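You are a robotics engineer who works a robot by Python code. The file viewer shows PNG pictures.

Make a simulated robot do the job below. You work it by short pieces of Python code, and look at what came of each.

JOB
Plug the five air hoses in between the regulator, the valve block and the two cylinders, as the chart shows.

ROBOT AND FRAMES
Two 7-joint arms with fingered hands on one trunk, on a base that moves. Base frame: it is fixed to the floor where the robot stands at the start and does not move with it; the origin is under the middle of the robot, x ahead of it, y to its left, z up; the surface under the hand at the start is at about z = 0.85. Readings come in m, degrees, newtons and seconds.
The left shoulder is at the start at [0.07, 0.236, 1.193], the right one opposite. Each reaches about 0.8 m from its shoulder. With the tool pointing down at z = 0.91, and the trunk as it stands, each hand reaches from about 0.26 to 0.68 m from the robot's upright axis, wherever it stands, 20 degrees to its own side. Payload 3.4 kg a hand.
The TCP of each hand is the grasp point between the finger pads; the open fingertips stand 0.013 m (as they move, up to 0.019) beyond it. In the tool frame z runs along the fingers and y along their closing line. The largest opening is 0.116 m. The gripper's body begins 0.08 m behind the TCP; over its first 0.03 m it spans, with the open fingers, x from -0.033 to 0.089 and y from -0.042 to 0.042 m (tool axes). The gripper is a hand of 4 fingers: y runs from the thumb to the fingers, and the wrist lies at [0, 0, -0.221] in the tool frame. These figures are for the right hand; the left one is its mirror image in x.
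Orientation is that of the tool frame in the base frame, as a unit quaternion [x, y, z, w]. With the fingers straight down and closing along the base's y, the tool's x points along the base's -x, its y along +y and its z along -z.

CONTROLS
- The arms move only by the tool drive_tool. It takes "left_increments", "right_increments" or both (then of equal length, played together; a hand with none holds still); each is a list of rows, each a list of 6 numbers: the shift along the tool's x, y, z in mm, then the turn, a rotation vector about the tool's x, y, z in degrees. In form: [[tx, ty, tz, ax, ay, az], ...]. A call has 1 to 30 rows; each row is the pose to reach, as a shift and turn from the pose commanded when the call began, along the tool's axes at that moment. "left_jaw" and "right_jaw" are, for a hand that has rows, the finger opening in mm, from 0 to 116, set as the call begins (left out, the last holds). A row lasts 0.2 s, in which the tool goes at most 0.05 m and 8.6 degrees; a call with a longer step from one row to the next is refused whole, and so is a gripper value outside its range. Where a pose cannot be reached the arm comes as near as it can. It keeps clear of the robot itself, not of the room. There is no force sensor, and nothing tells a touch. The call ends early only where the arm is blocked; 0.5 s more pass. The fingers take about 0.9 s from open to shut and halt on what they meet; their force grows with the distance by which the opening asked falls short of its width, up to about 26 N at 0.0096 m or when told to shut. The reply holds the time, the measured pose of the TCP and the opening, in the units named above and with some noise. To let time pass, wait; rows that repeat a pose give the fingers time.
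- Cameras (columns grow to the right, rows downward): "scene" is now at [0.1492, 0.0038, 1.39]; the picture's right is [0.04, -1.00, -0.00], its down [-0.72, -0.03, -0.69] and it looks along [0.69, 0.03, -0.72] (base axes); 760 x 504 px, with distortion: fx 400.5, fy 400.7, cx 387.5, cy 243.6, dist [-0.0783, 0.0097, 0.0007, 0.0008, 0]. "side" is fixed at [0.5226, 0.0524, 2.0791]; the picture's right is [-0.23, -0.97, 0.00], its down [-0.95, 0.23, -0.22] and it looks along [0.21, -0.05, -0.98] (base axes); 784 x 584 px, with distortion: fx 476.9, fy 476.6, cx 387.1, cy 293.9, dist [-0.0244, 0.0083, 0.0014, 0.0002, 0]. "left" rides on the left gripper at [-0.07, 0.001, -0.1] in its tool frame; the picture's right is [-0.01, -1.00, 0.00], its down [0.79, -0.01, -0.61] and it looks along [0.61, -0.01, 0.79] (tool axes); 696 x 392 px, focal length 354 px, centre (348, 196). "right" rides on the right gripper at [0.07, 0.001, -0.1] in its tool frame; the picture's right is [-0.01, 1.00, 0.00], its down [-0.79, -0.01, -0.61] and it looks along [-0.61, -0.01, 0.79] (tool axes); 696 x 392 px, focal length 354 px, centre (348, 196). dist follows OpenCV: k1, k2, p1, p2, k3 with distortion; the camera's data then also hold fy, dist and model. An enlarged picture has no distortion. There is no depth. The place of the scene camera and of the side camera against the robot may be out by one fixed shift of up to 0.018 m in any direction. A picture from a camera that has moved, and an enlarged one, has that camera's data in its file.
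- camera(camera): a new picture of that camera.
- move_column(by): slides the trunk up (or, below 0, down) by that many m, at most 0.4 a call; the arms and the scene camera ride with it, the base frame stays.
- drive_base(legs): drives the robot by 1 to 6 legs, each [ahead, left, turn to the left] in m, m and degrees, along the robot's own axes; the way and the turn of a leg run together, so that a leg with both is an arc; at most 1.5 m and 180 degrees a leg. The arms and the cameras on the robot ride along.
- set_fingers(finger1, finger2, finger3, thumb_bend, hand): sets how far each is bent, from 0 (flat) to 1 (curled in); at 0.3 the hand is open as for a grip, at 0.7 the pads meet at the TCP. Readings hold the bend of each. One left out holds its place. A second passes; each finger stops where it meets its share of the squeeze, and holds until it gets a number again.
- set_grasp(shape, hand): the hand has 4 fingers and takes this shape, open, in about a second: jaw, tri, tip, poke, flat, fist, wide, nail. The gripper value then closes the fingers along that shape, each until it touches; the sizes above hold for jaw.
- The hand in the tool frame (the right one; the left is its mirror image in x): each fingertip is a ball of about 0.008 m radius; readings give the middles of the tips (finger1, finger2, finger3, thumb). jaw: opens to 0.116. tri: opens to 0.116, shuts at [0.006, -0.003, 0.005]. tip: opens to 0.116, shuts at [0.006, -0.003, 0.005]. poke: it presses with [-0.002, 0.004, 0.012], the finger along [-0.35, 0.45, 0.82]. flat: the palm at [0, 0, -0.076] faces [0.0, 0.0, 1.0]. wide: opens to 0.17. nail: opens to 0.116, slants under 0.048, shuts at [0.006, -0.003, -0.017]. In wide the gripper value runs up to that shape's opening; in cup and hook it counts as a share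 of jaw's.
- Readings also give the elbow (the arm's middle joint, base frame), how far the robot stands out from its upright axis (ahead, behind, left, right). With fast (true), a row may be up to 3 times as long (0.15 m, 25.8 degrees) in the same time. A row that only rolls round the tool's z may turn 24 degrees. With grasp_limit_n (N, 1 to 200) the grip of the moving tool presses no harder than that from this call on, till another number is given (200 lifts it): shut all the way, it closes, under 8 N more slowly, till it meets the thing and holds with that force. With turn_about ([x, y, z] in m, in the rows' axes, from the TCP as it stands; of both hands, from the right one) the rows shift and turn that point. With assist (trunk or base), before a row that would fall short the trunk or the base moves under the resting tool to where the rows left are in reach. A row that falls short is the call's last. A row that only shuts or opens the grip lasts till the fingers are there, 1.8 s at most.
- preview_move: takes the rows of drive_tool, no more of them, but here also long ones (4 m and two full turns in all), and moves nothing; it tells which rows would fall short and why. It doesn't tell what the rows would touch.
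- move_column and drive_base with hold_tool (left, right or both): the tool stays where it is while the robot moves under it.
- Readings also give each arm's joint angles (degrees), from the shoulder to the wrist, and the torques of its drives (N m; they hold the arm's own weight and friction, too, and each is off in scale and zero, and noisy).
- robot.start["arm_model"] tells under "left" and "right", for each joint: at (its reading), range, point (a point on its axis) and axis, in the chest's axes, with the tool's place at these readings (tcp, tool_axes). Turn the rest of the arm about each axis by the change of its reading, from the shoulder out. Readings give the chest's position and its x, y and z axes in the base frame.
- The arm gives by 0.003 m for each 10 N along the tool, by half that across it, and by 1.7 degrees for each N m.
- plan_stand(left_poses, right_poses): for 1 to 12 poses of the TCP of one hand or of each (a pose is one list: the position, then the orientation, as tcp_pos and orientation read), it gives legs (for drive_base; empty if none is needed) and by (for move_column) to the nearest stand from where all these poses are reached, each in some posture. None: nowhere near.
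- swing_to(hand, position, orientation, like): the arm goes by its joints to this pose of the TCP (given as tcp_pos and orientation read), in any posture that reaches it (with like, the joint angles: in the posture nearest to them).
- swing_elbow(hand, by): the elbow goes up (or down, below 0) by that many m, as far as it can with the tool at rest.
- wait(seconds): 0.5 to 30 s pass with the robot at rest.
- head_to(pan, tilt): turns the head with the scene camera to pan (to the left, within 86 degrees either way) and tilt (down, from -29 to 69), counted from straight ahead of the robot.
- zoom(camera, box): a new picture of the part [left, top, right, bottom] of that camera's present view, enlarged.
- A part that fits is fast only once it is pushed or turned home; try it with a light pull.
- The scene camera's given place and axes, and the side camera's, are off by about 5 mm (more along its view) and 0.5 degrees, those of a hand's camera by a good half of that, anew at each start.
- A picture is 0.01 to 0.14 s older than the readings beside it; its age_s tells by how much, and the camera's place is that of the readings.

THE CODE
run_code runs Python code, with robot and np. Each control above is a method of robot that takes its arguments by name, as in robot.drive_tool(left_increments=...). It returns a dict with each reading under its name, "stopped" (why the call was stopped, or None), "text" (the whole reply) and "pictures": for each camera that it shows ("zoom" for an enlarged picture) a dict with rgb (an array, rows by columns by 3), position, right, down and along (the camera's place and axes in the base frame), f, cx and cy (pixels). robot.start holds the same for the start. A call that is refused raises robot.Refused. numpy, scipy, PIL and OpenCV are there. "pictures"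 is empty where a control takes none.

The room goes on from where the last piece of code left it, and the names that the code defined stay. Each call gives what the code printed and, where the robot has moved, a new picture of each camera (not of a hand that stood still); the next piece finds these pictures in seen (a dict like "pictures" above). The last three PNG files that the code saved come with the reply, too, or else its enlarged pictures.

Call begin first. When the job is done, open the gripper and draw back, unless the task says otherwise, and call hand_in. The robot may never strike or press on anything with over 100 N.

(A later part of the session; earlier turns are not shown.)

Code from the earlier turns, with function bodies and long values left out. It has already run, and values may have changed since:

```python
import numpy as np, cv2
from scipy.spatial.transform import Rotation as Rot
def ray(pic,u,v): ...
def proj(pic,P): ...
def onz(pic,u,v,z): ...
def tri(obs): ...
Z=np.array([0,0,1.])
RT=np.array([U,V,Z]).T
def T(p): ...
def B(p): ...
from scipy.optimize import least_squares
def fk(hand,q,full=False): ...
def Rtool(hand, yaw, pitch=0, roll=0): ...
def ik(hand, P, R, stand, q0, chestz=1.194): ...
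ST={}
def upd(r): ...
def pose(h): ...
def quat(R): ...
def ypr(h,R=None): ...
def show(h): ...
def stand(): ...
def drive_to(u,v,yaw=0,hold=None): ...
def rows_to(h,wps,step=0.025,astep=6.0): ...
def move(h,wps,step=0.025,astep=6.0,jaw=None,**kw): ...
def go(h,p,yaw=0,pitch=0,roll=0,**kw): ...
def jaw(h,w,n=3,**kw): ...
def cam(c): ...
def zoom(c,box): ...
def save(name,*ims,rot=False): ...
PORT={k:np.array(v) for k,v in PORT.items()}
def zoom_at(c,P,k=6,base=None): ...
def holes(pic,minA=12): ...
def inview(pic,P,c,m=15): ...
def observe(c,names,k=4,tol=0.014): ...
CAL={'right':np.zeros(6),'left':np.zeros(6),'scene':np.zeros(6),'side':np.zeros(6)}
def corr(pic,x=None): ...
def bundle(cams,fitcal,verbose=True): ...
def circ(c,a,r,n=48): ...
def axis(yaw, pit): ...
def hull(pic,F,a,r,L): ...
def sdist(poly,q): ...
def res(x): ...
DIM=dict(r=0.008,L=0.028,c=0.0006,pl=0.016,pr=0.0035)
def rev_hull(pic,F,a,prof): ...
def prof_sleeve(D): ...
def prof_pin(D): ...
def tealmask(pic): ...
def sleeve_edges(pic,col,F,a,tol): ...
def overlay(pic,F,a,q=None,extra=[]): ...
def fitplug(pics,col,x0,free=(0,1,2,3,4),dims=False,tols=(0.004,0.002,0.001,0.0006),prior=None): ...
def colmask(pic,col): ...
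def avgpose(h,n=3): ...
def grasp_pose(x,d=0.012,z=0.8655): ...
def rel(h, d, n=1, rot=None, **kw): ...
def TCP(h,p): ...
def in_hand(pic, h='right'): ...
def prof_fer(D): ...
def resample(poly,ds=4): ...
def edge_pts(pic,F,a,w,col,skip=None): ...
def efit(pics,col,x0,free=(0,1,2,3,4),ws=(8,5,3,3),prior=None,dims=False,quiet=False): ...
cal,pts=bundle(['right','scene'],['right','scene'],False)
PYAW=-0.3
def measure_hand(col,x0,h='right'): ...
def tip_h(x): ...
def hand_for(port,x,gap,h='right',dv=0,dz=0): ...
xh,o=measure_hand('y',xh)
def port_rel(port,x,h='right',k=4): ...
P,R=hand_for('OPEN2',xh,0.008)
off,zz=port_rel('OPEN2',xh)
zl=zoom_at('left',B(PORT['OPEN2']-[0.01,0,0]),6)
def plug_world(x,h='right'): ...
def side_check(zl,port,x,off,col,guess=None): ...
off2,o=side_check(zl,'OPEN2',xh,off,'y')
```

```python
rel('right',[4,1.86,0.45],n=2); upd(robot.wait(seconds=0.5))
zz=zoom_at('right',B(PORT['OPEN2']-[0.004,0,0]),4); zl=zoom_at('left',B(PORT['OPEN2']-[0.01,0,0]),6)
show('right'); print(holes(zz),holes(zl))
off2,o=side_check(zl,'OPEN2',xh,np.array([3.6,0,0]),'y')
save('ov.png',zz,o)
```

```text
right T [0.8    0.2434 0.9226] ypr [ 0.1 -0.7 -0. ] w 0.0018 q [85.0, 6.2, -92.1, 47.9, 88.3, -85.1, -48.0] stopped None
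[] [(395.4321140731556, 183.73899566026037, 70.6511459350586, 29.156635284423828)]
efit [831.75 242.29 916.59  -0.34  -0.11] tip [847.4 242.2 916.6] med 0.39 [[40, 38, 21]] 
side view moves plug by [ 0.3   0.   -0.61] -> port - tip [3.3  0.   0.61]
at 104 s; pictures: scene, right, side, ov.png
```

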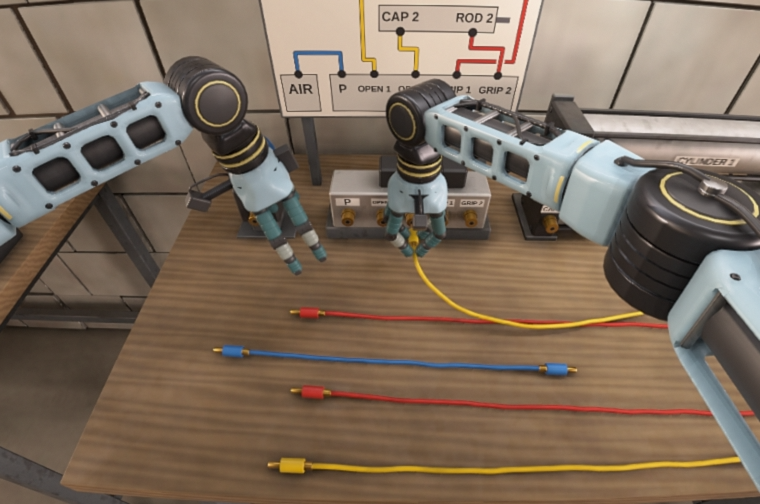

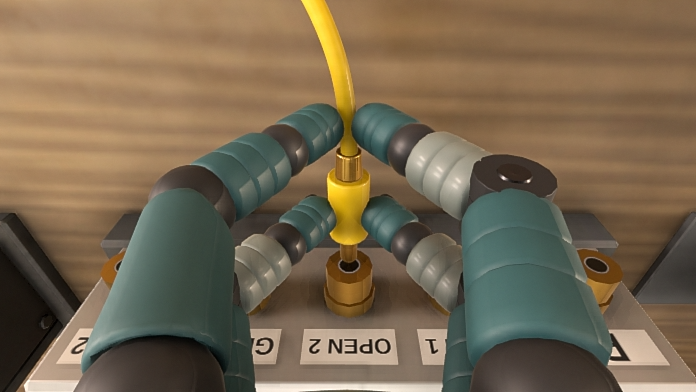

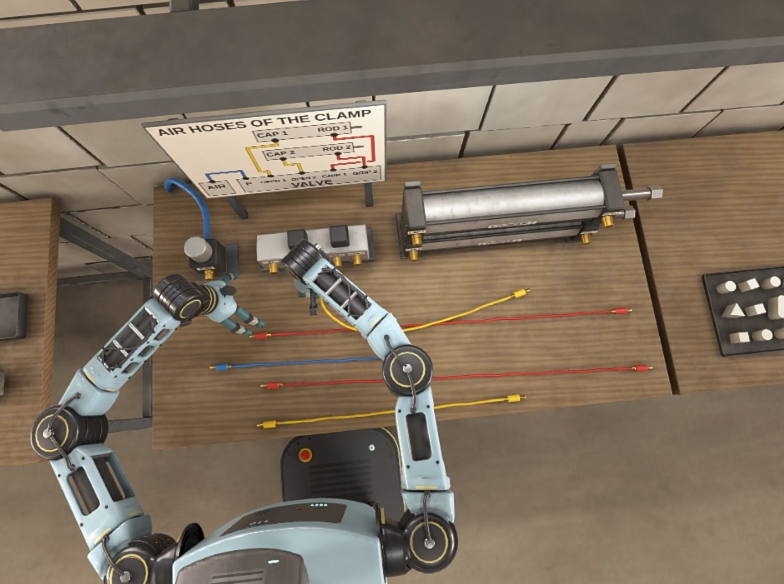

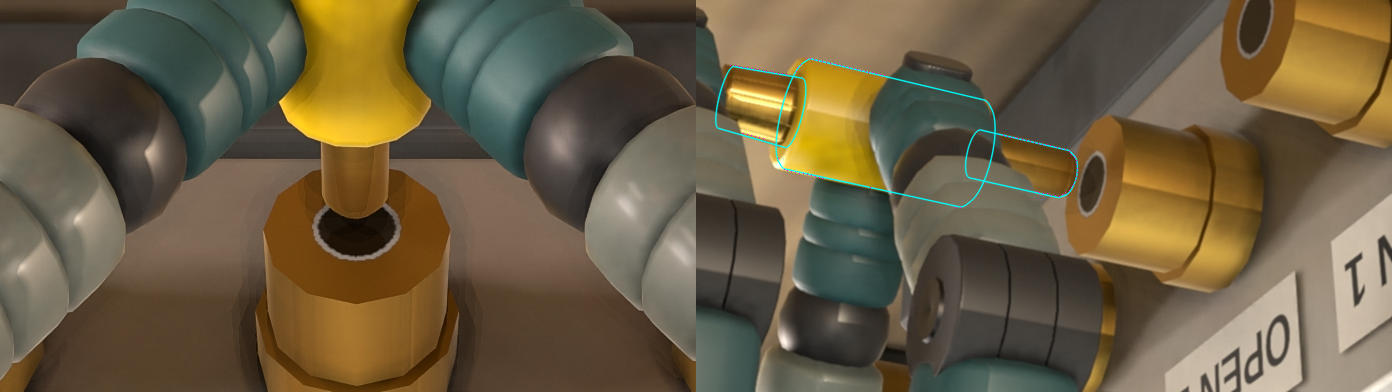

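```python
def jac(h):
    q=np.array(ST[h+'_joint angles'],float); P,R=fk(h,q); J=[]
    for i in range(7):
        d=np.zeros(7); d[i]=0.01; P2,R2=fk(h,q+d)
        J.append((P2-P)/np.radians(0.01))
    Rc=np.array(ST['chest axes']).T
    return (RT.T@Rc@np.array(J).T)
def force(h,tau0):
    J=jac(h); dt=np.array(ST[h+'_joint torques'])-tau0; w=np.array([1,1,1,1,3,3,3.])
    return np.linalg.lstsq(J.T*w[:,None],dt*w,rcond=None)[0]
def push(steps,h='right',dirn=None):
    global cum
    d=RT.T@axis(PYAW,0) if dirn is None else np.array(dirn,float)
    for s in steps:
        rel(h,d*s); cum+=s
        print('cmd %.1f'%cum,'moved',((T(pose(h)[0])-p_ref)*1000).round(1),'F',force(h,tau_ref).round(1),'ypr',ypr(h).round(1),ST['stopped'] or '')
def mark(h='right'):
    global cum,p_ref,tau_ref
    cum=0; p_ref=T(pose(h)[0]); tau_ref=np.array(ST[h+'_joint torques'])
rel('right',[0.5,0,0.5]); mark()
push([3,3,3,3])
zz=zoom_at('right',B(PORT['OPEN2']-[0.012,0,0]),3); zl=zoom_at('left',B(PORT['OPEN2']-[0.01,0,0]),6); save('ov.png',zz,zl)
```

```text
cmd 3.0 moved [ 2.8 -1.3  0.2] F [-0.1  0.5 -0.4] ypr [ 0.1 -0.7 -0. ] 
cmd 6.0 moved [ 6.2 -1.   2.5] F [0.4 0.1 0. ] ypr [ 0.1 -0.7 -0. ] 
cmd 9.0 moved [ 8.  -1.1  2.5] F [ 3.6 -0.3 -1.8] ypr [ 0.1 -0.7 -0. ] 
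cmd 12.0 moved [11.9  0.1  1.4] F [ 3.9 -0.  -2.2] ypr [ 0.1 -0.7 -0. ]
at 107 s; pictures: scene, right, side, ov.png
```

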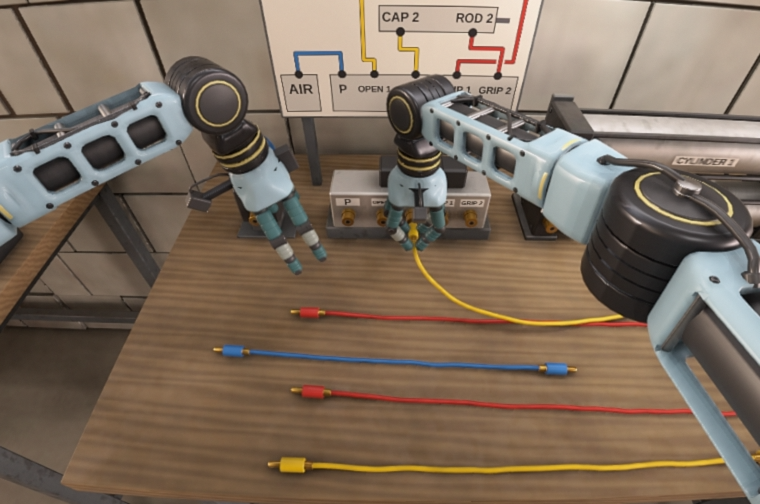

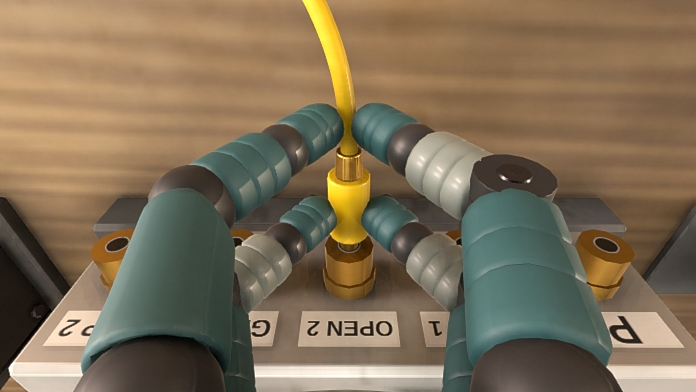

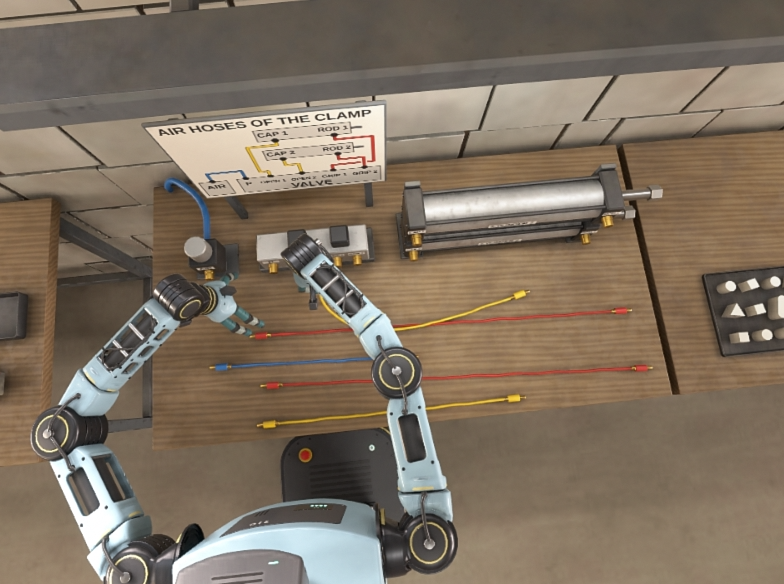

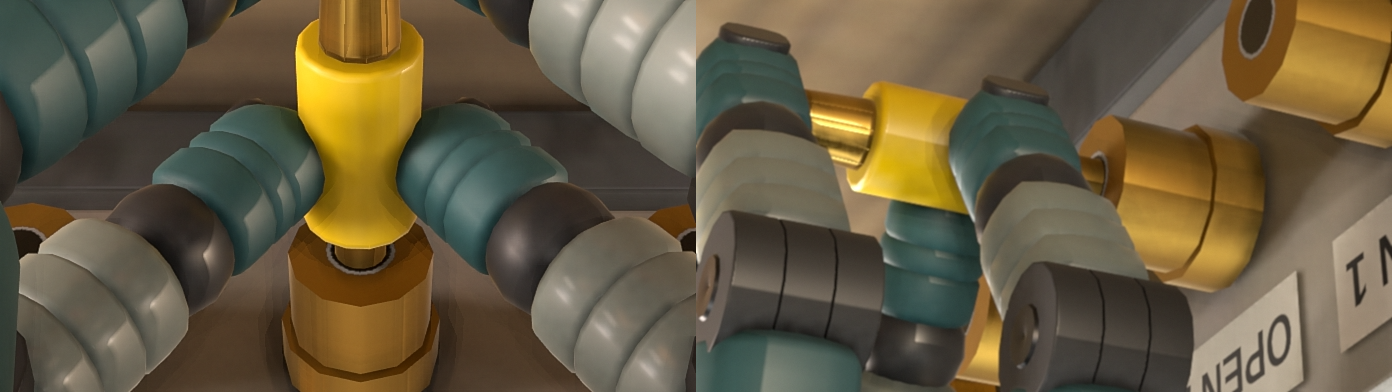

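```python
push([2,2,2,1.5,1.5])
zz=zoom_at('right',B(PORT['OPEN2']-[0.012,0,0]),3); zl=zoom_at('left',B(PORT['OPEN2']-[0.01,0,0]),6); save('ov.png',zz,zl)
```

```text
cmd 14.0 moved [13.5 -0.4  1.9] F [ 5.1 -0.  -1. ] ypr [ 0.1 -0.7 -0. ] 
cmd 16.0 moved [13.7  0.2  1.7] F [ 7.3  0.  -2.3] ypr [ 0.1 -0.7 -0. ] 
cmd 18.0 moved [14.7  1.3  0.9] F [10.4  0.1 -2.8] ypr [ 0.1 -0.8 -0. ] 
cmd 19.5 moved [17.1 -0.3  2.1] F [13.7  0.7 -2.7] ypr [ 0.1 -0.8 -0. ] 
cmd 21.0 moved [16.3 -0.   1.7] F [15.6  0.8 -1.3] ypr [ 0.1 -0.9 -0.1]
at 110 s; pictures: scene, right, side, ov.png
```

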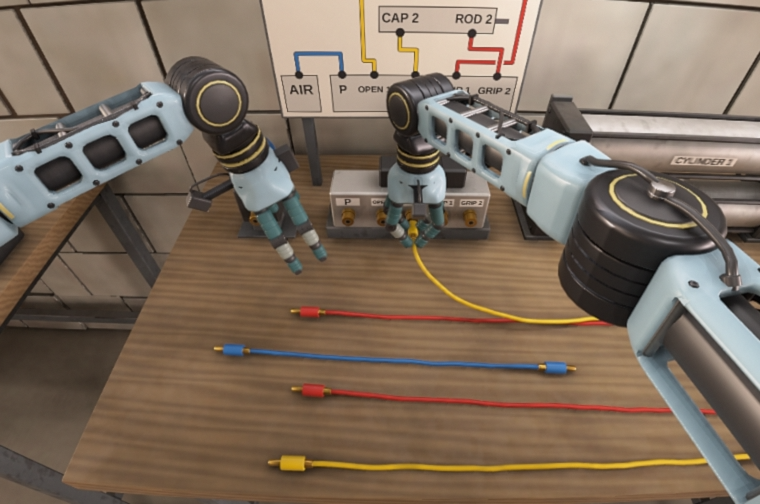

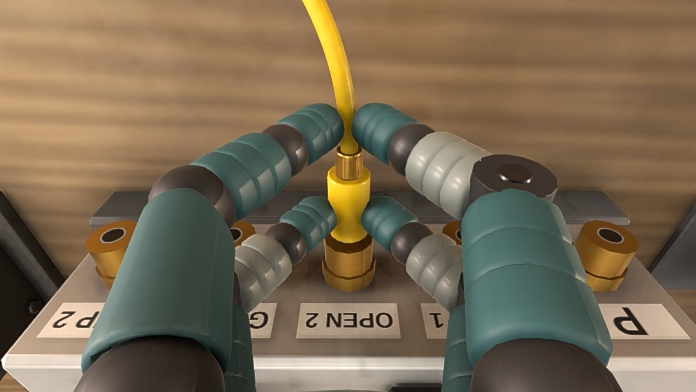

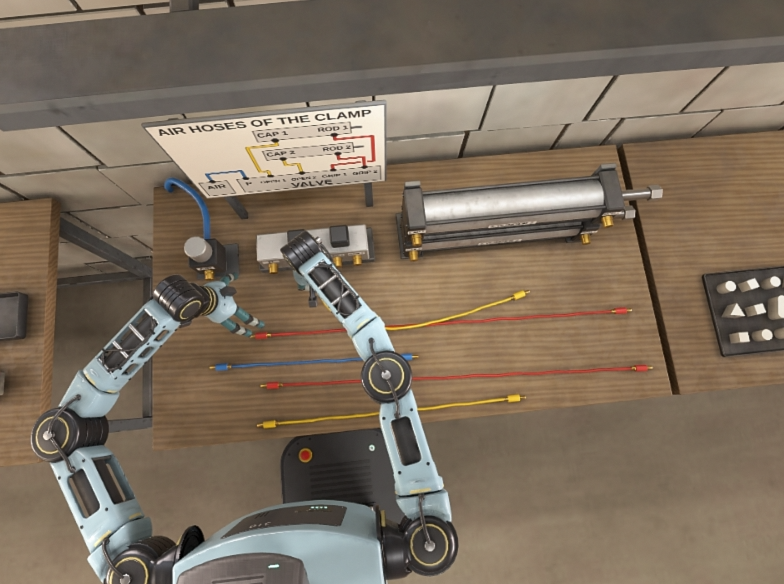

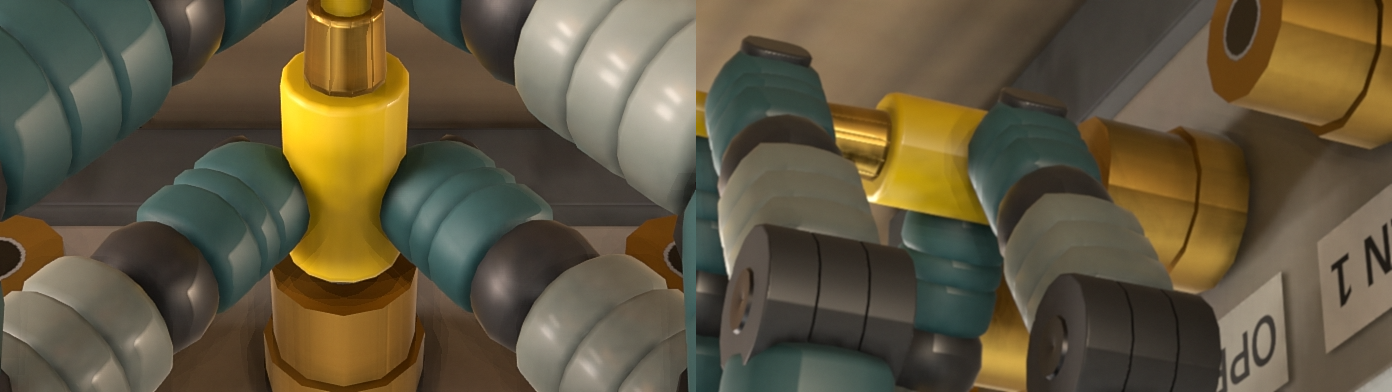

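```python
def gon(c,r,n=12,ph=0):
    t=np.linspace(0,2*np.pi,n,endpoint=False)+ph; a=axis(PYAW,0); e1=np.cross(Z,a)
    return c+r*(np.outer(np.cos(t),e1)+np.outer(np.sin(t),Z))
def locate(h,names,k=5):
    # shift of the camera (base frame) that makes the visible holes agree
    b=cam(h); ob=[]
    for nm in names:
        if not inview(b,B(PORT[nm]),h): continue
        z=corr(zoom_at(h,B(PORT[nm]),k,b)); pr=proj(z,B(PORT[nm])); hs=holes(z)
        hs=[t for t in hs if np.hypot(t[0]-pr[0],t[1]-pr[1])<60 and t[2]>30]
        if hs: ob.append((z,nm,hs[0][:2]))
    def res(s):
        return np.r_[np.concatenate([(proj(z,B(PORT[nm])-s/1000)-uv)/2 for z,nm,uv in ob]),s/1.0]
    s=least_squares(res,np.zeros(3)); print([o[1] for o in ob],T(s.x).round(2),s.fun.round(1))
    return s.x/1000
s=locate('right',['P','GRIP2'])
zz=corr(zoom_at('right',B(PORT['OPEN2']-[0.012,0,0]),3)); zz['position']=zz['position']+s
x0=np.r_[PORT['OPEN2']*1000-[2,0,0],PYAW,0]
xf,o=efit([zz],'y',x0,free=(0,1,3))
im=overlay(zz,B(xf[:3]/1000),axis(xf[3],xf[4]),extra=[gon(B(PORT['OPEN2']),0.0108)]); save('ov.png',im)
print('gap',PORT['OPEN2'][0]*1000-xf[0]); measure_hand('y',xh)
```

```text
['P', 'GRIP2'] [-0.35  1.26 -0.56] [ 0.1  0.1  0.1 -0.2 -0.2  1.3 -0.6]
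efit [847.45 242.27 917.18  -0.62   0.  ] tip [863.2 242.1 917.2] med 0.58 [[72, 1, 21]] 
gap 3.294815570790547
efit [29.92 -0.69 -6.03 -0.73  1.09] tip [45.6 -0.9 -5.7] med 0.29 [[75, 2, 22]]
at 110 s; pictures: ov.png
```

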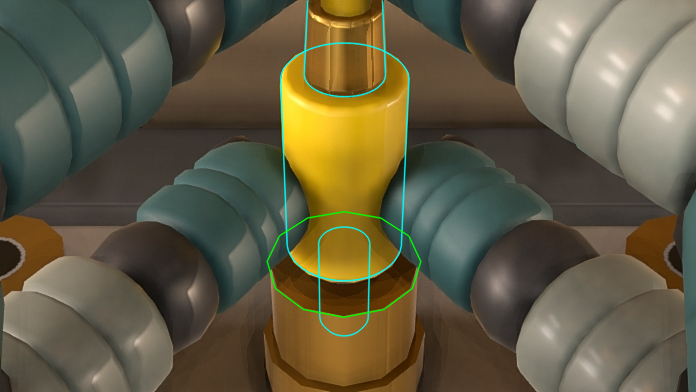

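```python
def gap_now(port,col,refs,h='right',g0=2.0):
    s=locate(h,refs)
    zz=corr(zoom_at(h,B(PORT[port]-[0.012,0,0]),3)); zz['position']=zz['position']+s
    x0=np.r_[PORT[port]*1000-[g0,0,0],PYAW,0]
    xf,o=efit([zz],col,x0,free=(0,1,3),ws=(12,8,5,3),quiet=True)
    g=PORT[port][0]*1000-xf[0]; print('   gap %.2f'%g, xf.round(1))
    return g,overlay(zz,B(xf[:3]/1000),axis(xf[3],xf[4]),extra=[gon(B(PORT[port]),0.0108)])
for i in range(3):
    push([1.5]); g,im=gap_now('OPEN2','y',['P','GRIP2'])
    if g<0.7: break
xx,o=measure_hand('y',xh); save('ov.png',im,o)
```

```text
cmd 22.5 moved [19.3 -0.3  1.4] F [12.   0.6 -2.8] ypr [ 0.  -0.8 -0.1] 
['P', 'GRIP2'] [-0.57 -1.05 -0.36] [-0.1  0.1 -0.1 -0.2 -0.7 -1.  -0.4]
   gap 0.11 [850.6 242.3 917.2  -0.7   0. ]
efit [30.07 -0.69 -5.89 -0.61  1.22] tip [45.8 -0.9 -5.6] med 0.27 [[74, 0, 24]]
at 111 s; pictures: scene, right, side, ov.png
```

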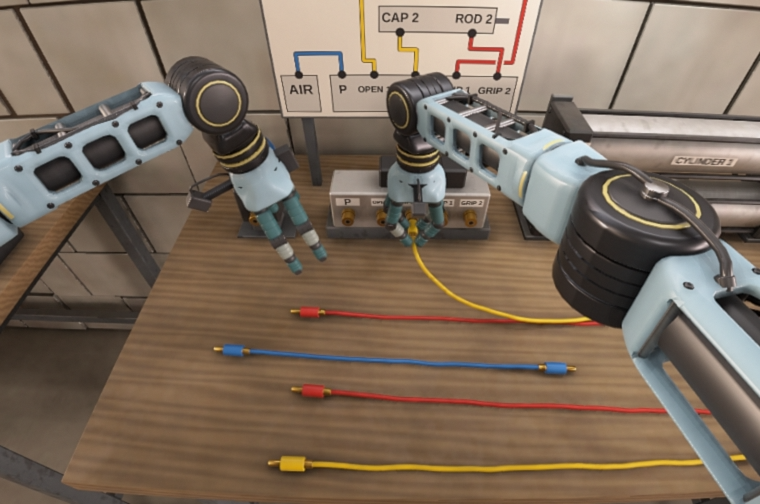

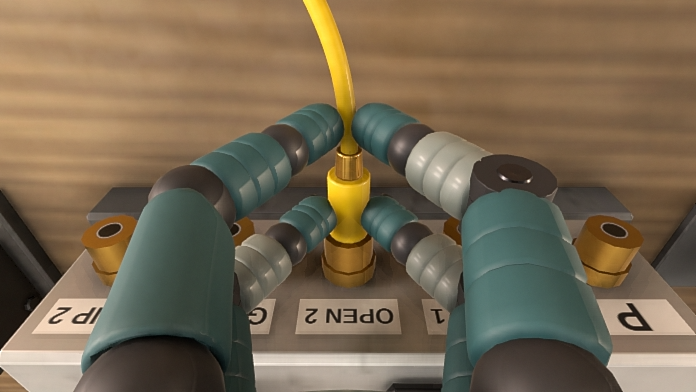

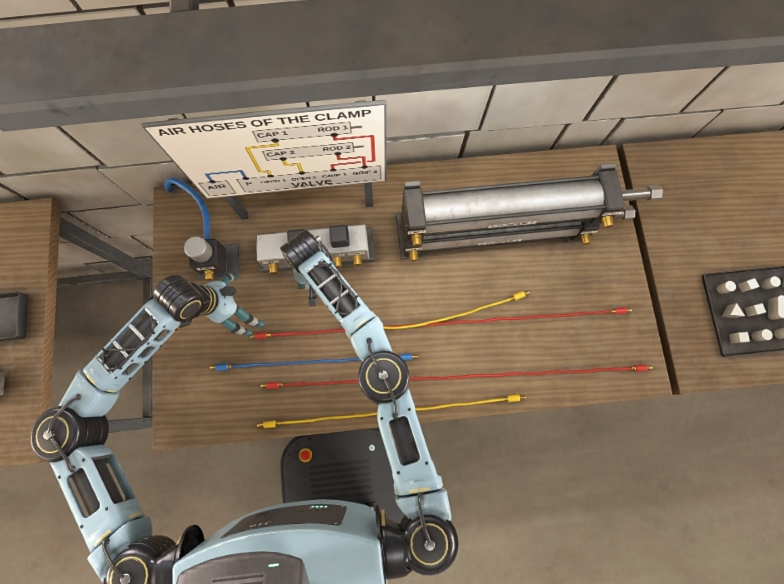

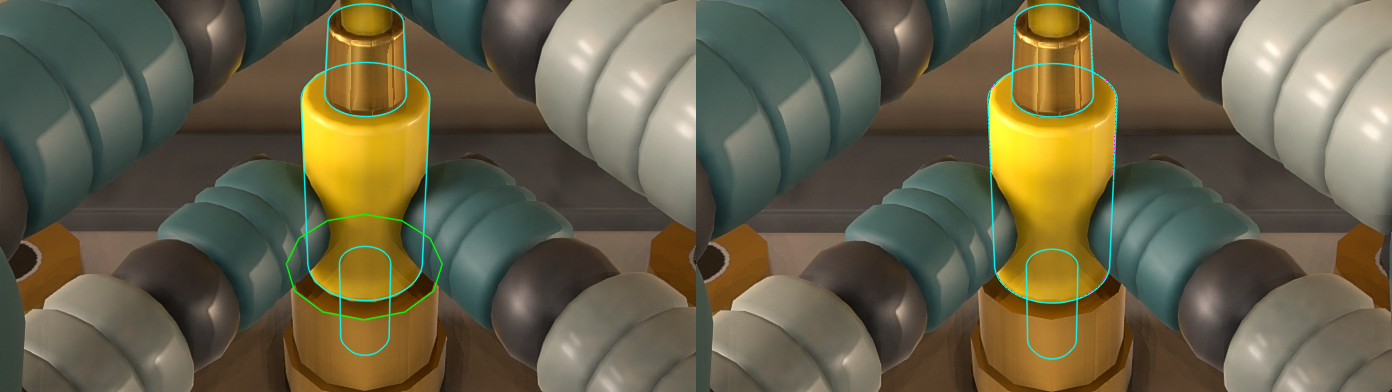

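```python
push([1]); push([-3,-2,-1.5]); g,im=gap_now('OPEN2','y',['P','GRIP2'],g0=0.5)
if g<1:
    push([1.5])
    jaw('right',32,n=4); 
    g,im2=gap_now('OPEN2','y',['P','GRIP2'],g0=0.5)
    rel('right',[-10,0,60],n=6)
    zl=zoom_at('left',B(PORT['OPEN2']-[0.01,0,0]),6); save('ov.png',im2,zl)
```

```text
cmd 23.5 moved [20.3 -0.1  2.2] F [12.9  1.1 -2.8] ypr [ 0.1 -0.8 -0. ] 
cmd 20.5 moved [19.9 -0.3  2. ] F [ 5.   0.3 -2.3] ypr [-0.1 -0.6 -0.2] 
cmd 18.5 moved [20.3 -0.7  0.7] F [-0.  -0.  -2.5] ypr [-0.1 -0.5 -0.1] 
cmd 17.0 moved [20.  -0.8  0.5] F [-3.9 -0.8 -3.1] ypr [ 0.  -0.5 -0. ] 
['P', 'GRIP2'] [-0.18  0.62  0.81] [ 0.1 -0.1 -0.   0.2 -0.1  0.6  0.8]
   gap -0.31 [851.1 242.3 917.2  -0.5   0. ]
cmd 18.5 moved [20.1 -0.9  0.6] F [-3.  -0.6 -3.3] ypr [ 0.  -0.5 -0. ] 
Traceback (most recent call last):
  File "code31", line 6, in <module>
    g,im2=gap_now('OPEN2','y',['P','GRIP2'],g0=0.5)
          ~~~~~~~^^^^^^^^^^^^^^^^^^^^^^^^^^^^^^^^^^
  File "code30", line 3, in gap_now
    s=locate(h,refs)
  File "code29", line 15, in locate
    s=least_squares(res,np.zeros(3)); print([o[1] for o in ob],T(s.x).round(2),s.fun.round(1))
  File "code29", line 14, in res
    return np.r_[np.concatenate([(proj(z,B(PORT[nm])-s/1000)-uv)/2 for z,nm,uv in ob]),s/1.0]
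                 ~~~~~~~~~~~~~~^^^^^^^^^^^^^^^^^^^^^^^^^^^^^^^^^^^^^^^^^^^^^^^^^^^^^^^
ValueError: need at least one array to concatenate
at 115 s; pictures: scene, right, side, 297_zoom.png, 301_zoom.png, 302_zoom.png
```

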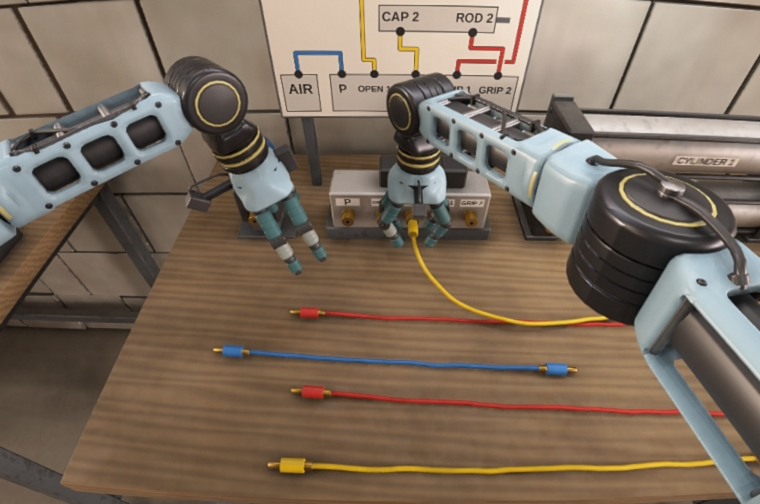

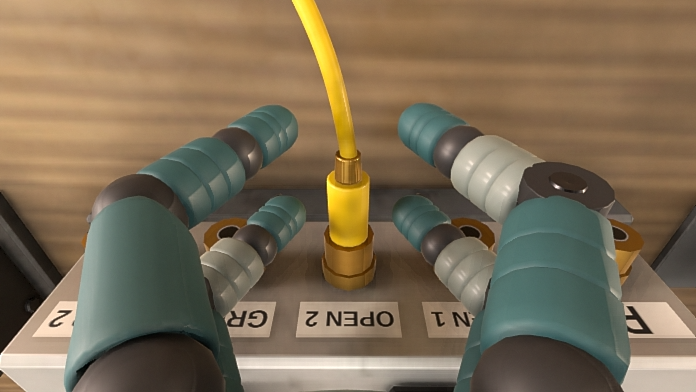

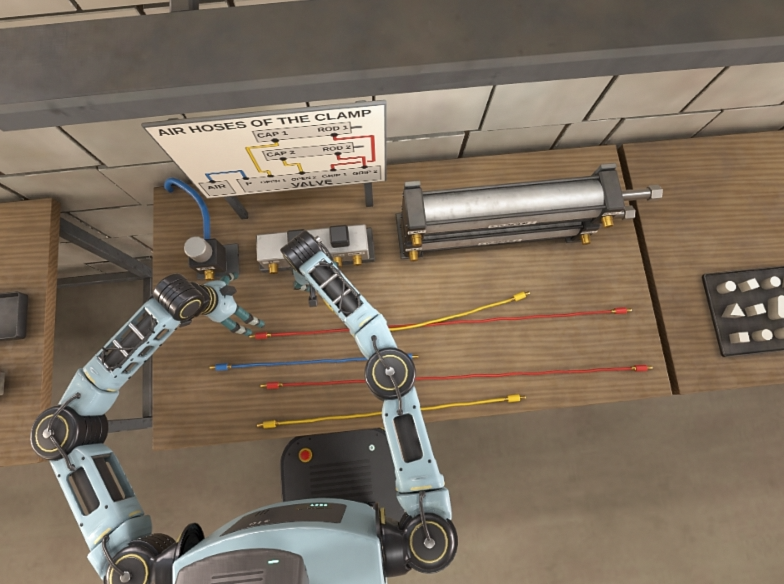

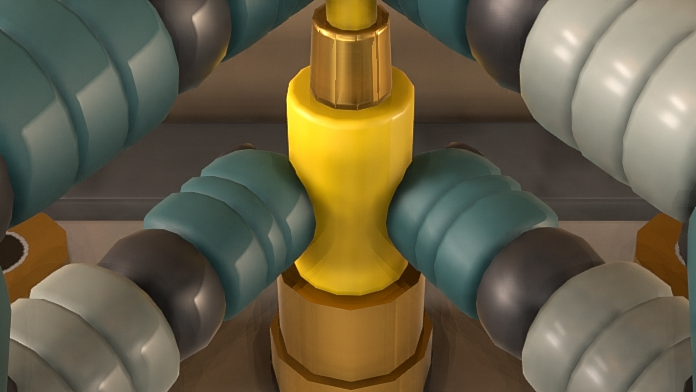

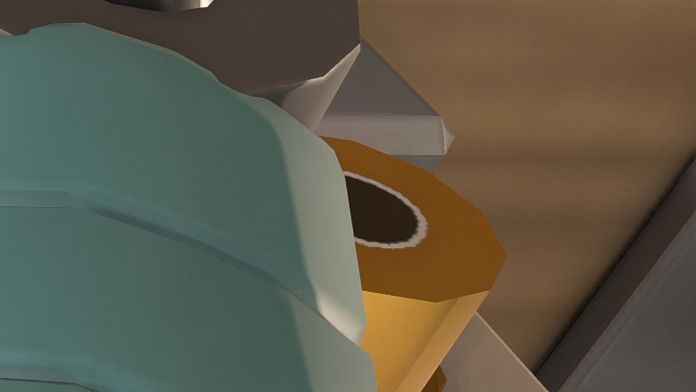

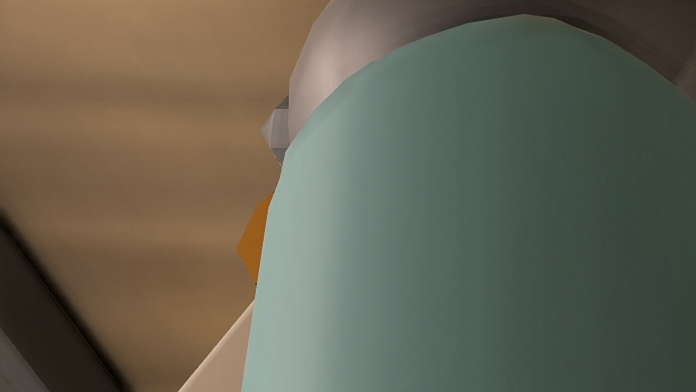

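```python
rel('right',[-8,0,60],n=6)
zl=zoom_at('left',B(PORT['OPEN2']-[0.01,0,0]),6)
move('left',[(B((0.70,0.50,1.06)),Rtool('left',-30,5)),(B((0.55,0.72,1.10)),Rtool('left',0,0))])
go('right',(0.72,0.2,1.03)); go('right',(0.60,-0.1,1.12))
z=zoom('scene',[190,170,760,420]); save('ov.png',zl,z)
```

```text
at 128 s; pictures: scene, right, left, side, ov.png
```

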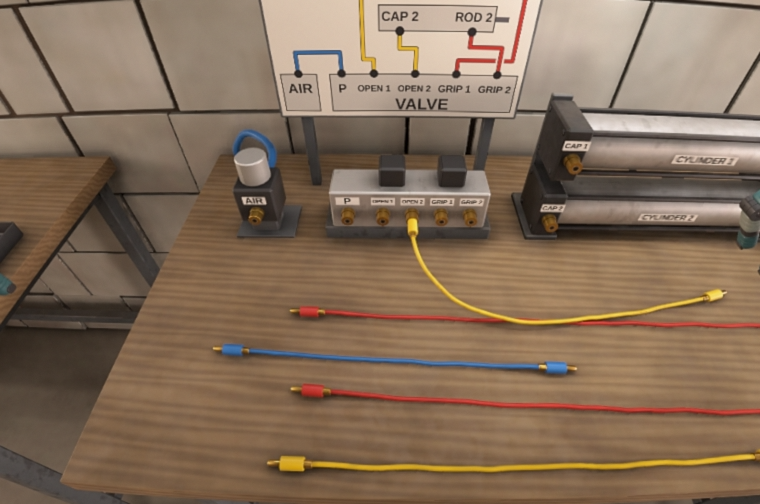

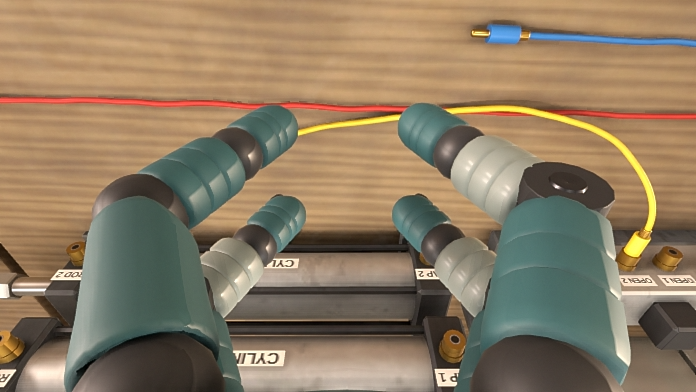

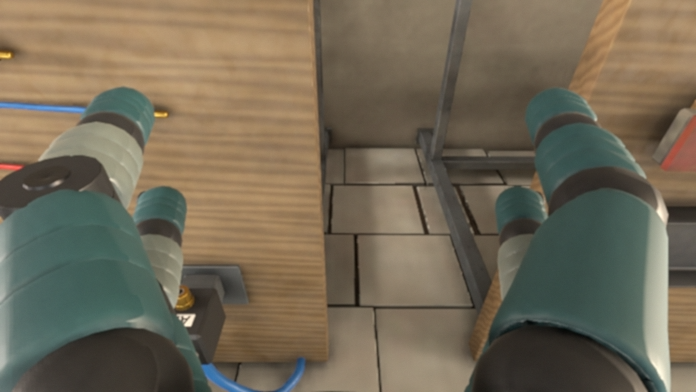

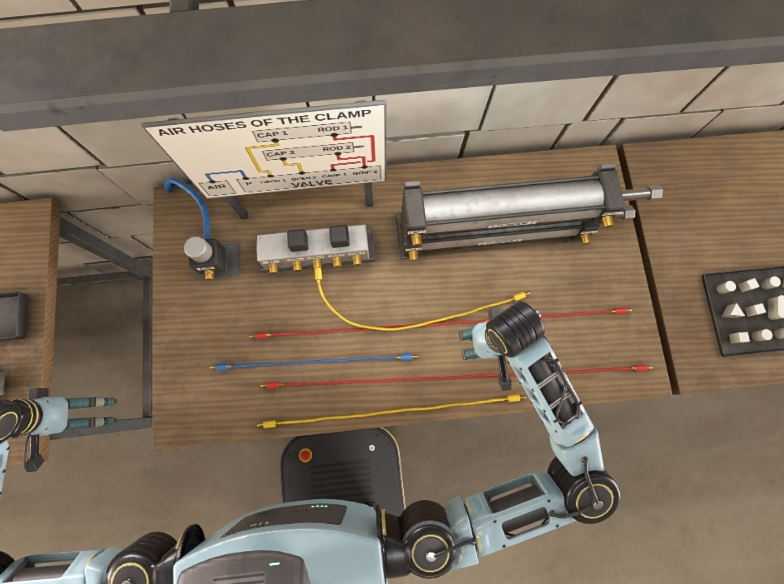

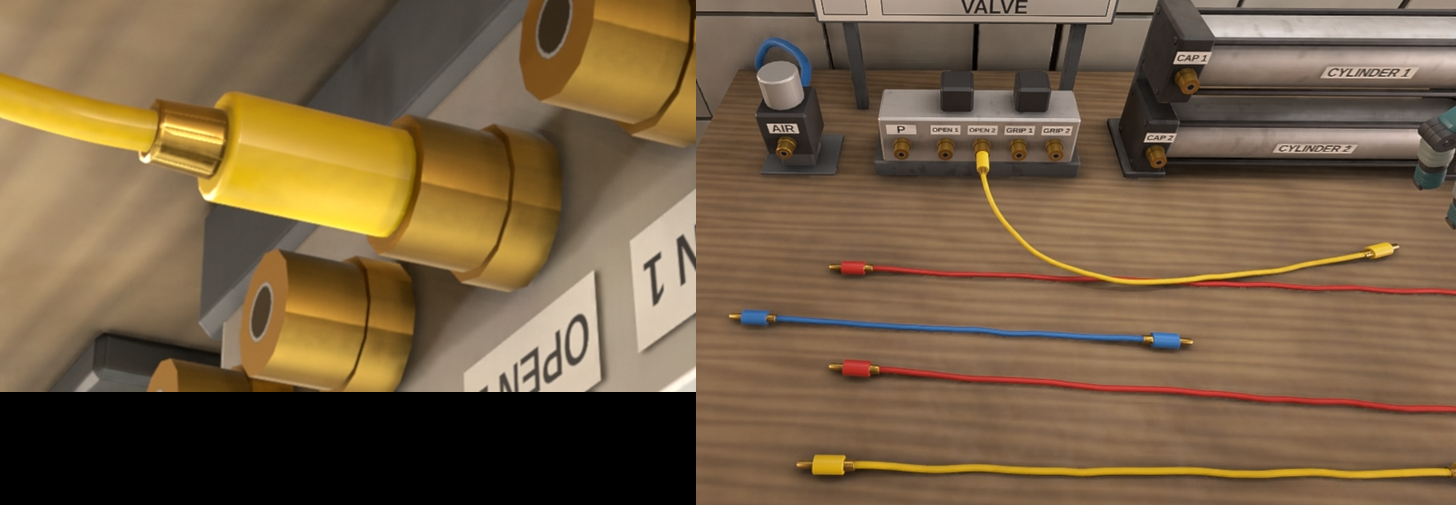

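```python
def rough(pic,rear,tip):
    p=corr(pic); a=T(onz(p,*rear,0.859)); b=T(onz(p,*tip,0.859)); d=(b-a)/np.linalg.norm(b-a)
    F=(a+b)/2+d*0.011; print('rough',F,np.degrees(np.arctan2(d[1],d[0])),np.linalg.norm(b-a))
    return np.r_[F*1000,np.degrees(np.arctan2(d[1],d[0])),0]
def blobfit(p,col,x0):
    # coarse: sleeve blob nearest to the prediction -> centre on z=0.859
    F=B(x0[:3]/1000); a=axis(x0[3],0); C=F-a*0.014; k=p['f']/((C-p['position'])@p['along'])
    m=colmask(p,col).astype(np.uint8); r=int(0.0048*k)
    m=cv2.morphologyEx(m,cv2.MORPH_CLOSE,np.ones((5,5),np.uint8))
    m=cv2.morphologyEx(m,cv2.MORPH_OPEN,cv2.getStructuringElement(cv2.MORPH_ELLIPSE,(2*r+1,2*r+1)))
    n,lab,st,cen=cv2.connectedComponentsWithStats(m); pr=proj(p,C)
    i=1+int(np.argmin(np.linalg.norm(cen[1:]-pr,axis=1)))
    C2=onz(p,*cen[i],x0[2]/1000); x=x0.copy(); x[:3]=T(C2+a*0.0125)*1000
    return x
def see_plug(col,x0,k=2.5,h='right',free=(0,1,3),blob=True):
    z=corr(zoom_at(h,B(x0[:3]/1000)-axis(x0[3],0)*0.012,k))
    x=blobfit(z,col,x0) if blob else x0
    x,_=fitplug([z],col,x,free=(0,1,3),tols=(0.004,0.002,0.001))
    x,o=efit([z],col,x,free=free,ws=(6,4,3))
    return x,o[0]
def hover(col,x,h='right',via=[]):
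    p=grasp_pose(x,z=0.925)
    move(h,via+[(B(p),Rtool(h,x[3]))],jaw=34); x,o=see_plug(col,x); return x,o
sc=cam('scene'); xr=rough(sc,(327,313),(290,311))
drive_to(0.21,0.40)
xr,o=hover('r',xr,via=[(B((0.68,0.2,1.02)),Rtool('right',40))]); save('ov.png',o); show('right')
```

```text
rough [0.7074 0.4177 0.859 ] 87.05796599745395 0.05852772949312083
stand [0.2118 0.4017 0.15  ] None
fit [708.14 421.68 859.    87.85   0.  ] rms 1.19 [171] 
efit [708.22 421.99 859.    87.64   0.  ] tip [708.9 437.7 859. ] med 0.53 [[75, 23, 17]] 
right T [0.702  0.3877 0.9251] ypr [87.1 -0.3  0.1] w 0.0333 q [83.6, 15.2, -90.6, 80.5, 84.2, -87.0, -111.2] stopped None
at 134 s; pictures: scene, right, left, side, ov.png
```

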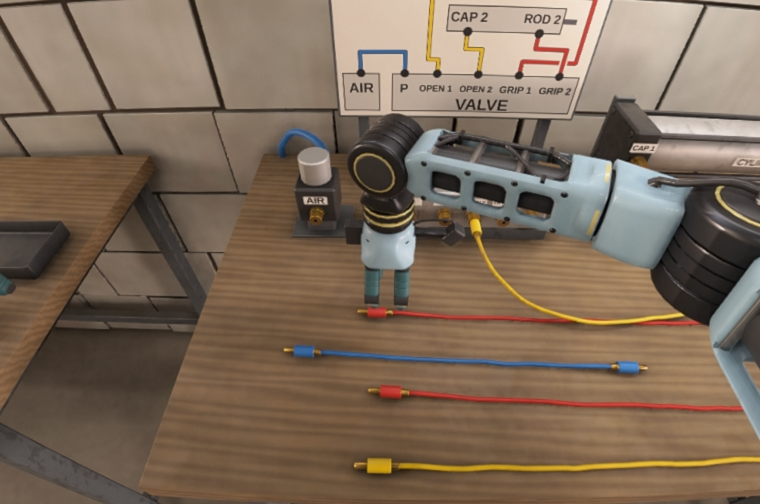

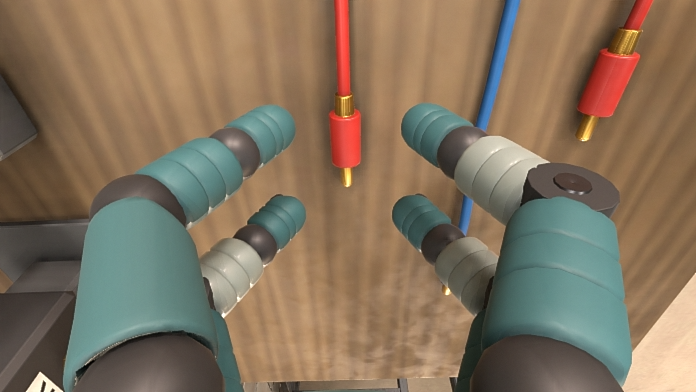

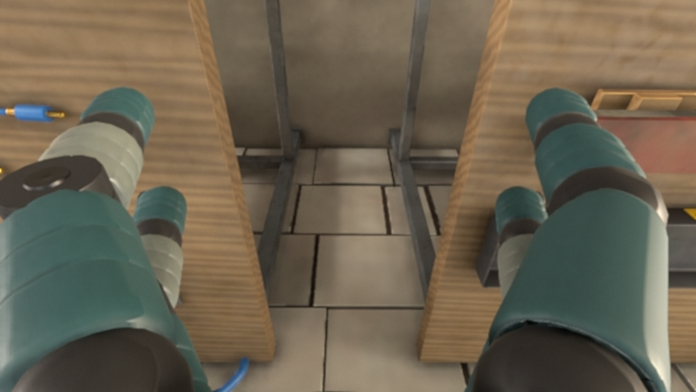

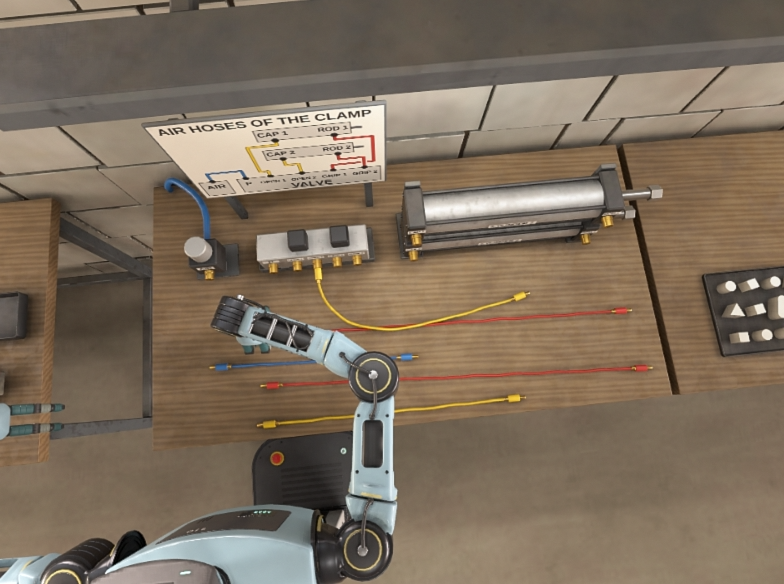

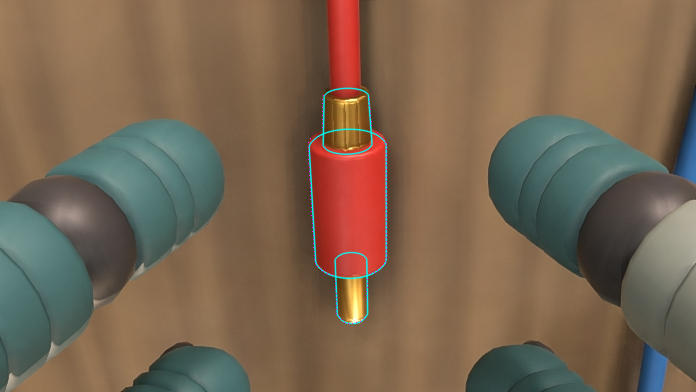

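```python
ZG=0.8648
def grasp(col,x,h='right',d=0.012,zg=None,lift=40):
    zg=zg or ZG
    p=grasp_pose(x,d,zg)
    go(h,p+[0,0,0.016],x[3],step=0.012)
    est=[T(pose(h)[0])]
    for i in range(3):
        rel(h,[0,0,-4]); est.append(T(pose(h)[0])+[0,0,0.004*(i+1)])
    cur=np.mean(est,0)-[0,0,0.012]
    # plug as seen in the hand
    zh=zoom_at(h,TCP(h,[-0.018,0,0.009]),3); ph=in_hand(zh,h)
    x0=np.array([(d+0.019)*1000,-0.8,x[2]-cur[2]*1000,0,0])
    xa,_=fitplug([ph],col,x0,free=(0,1,3),tols=(0.004,0.002,0.001)); xa,o=efit([ph],col,xa,free=(0,1,3),ws=(6,4,3))
    e=np.array([xa[0]-x0[0],xa[1]+0.8-np.radians(xa[3])*x0[0],0]); e=np.clip(e,-4,4)
    e=Rot.from_euler('z',x[3],degrees=True).apply(e); e[2]=(zg-cur[2])*1000
    rel(h,e,n=2,rot=[0,0,float(np.clip(xa[3],-4,4))])
    jaw(h,0,n=1,grasp_limit_n=5); w1=ST[h+'_width']
    jaw(h,0,n=3,grasp_limit_n=200); print('widths',w1,ST[h+'_width'],ST[h+'_fingertips'],T(pose(h)[0]))
    rel(h,[0,0,lift],n=5)
    xh,o2=measure_hand(col,[(d+0.019)*1000-0.5,-0.8,-5.3,0,0.5],h)
    return xh,o[0],o2
xh,o1,o2=grasp('r',xr,lift=25); save('ov.png',o1,o2)
if abs(xh[2]+5.3)<2.5 and abs(xh[4])<4:
    move('right',[(B((0.62,0.385,0.895)),Rtool('right',100)),(B((0.55,0.37,0.90)),Rtool('right',110))],step=0.012,astep=4)
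```

```text
fit [ 29.86   4.59 -11.23   0.8    0.  ] rms 3.54 [153] 
efit [ 29.58   4.53 -11.23   0.38   0.  ] tip [ 45.3   4.6 -11.2] med 0.53 [[122, 35, 22]] 
widths 0.0008 0.0013 [[0.0184, 0.0096, 0.0054], [-0.0188, 0.0122, 0.0045], [-0.0187, -0.013, 0.0036], [0.0183, -0.0085, 0.0063]] [0.706  0.3897 0.8656]
efit [31.75 -1.76 -5.18 -3.4   2.97] tip [47.4 -2.7 -4.4] med 0.44 [[74, 36, 27]]
at 147 s; pictures: scene, right, side, ov.png
```

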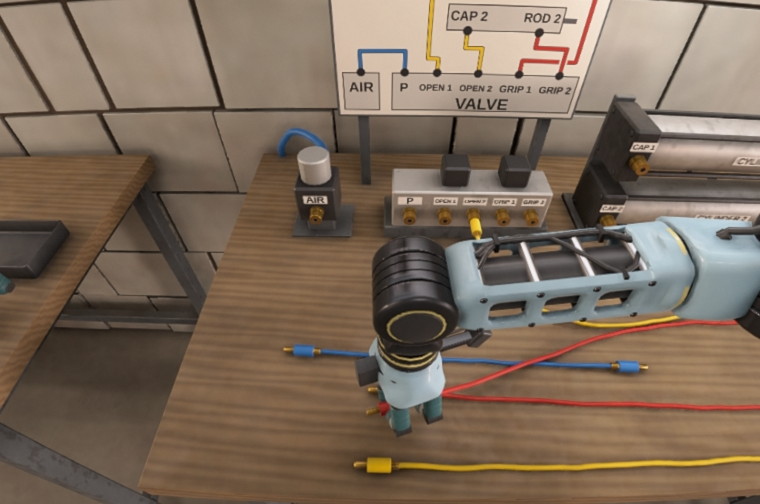

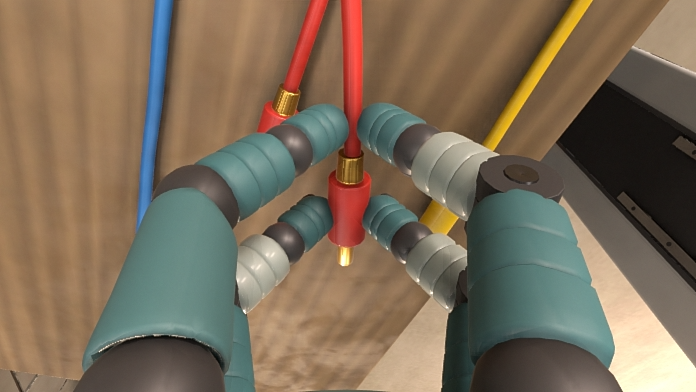

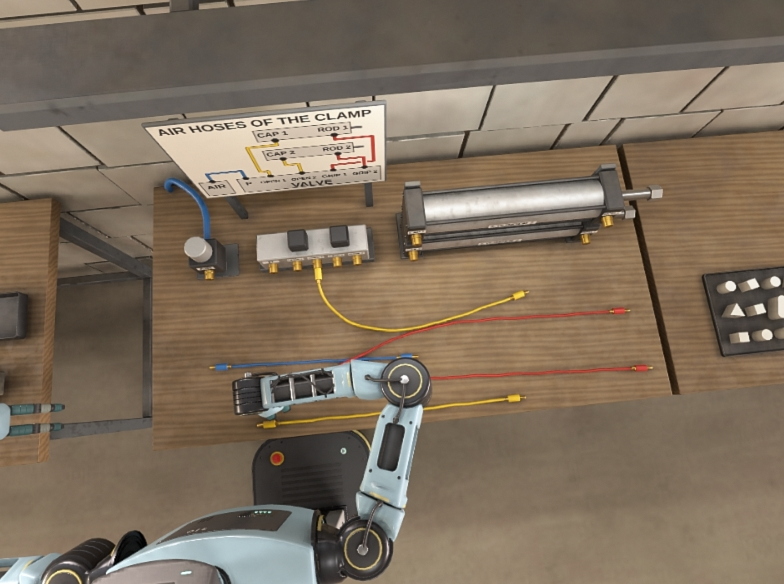

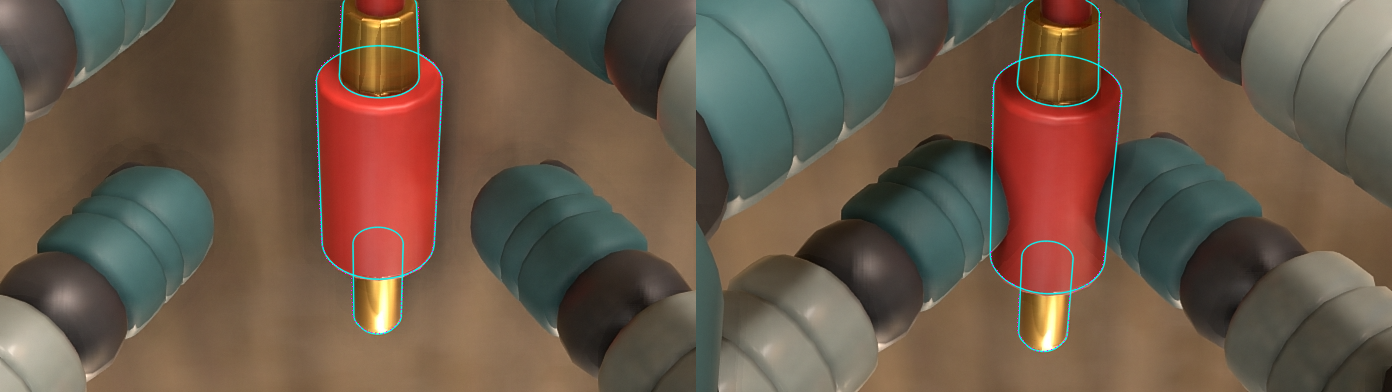

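```python
_move=move
def move(h,wps,settle=True,**kw):
    r=_move(h,wps,**kw)
    if settle: r=upd(robot.wait(seconds=0.5))
    return r
z0=zoom('side',[340,280,500,380])
move('right',[(B((0.53,0.30,0.99)),Rtool('right',105))],step=0.015,astep=4)
z1=zoom('side',[340,280,500,380]); save('ov.png',z0,z1)
```

```text
at 150 s; pictures: scene, right, side, ov.png
```

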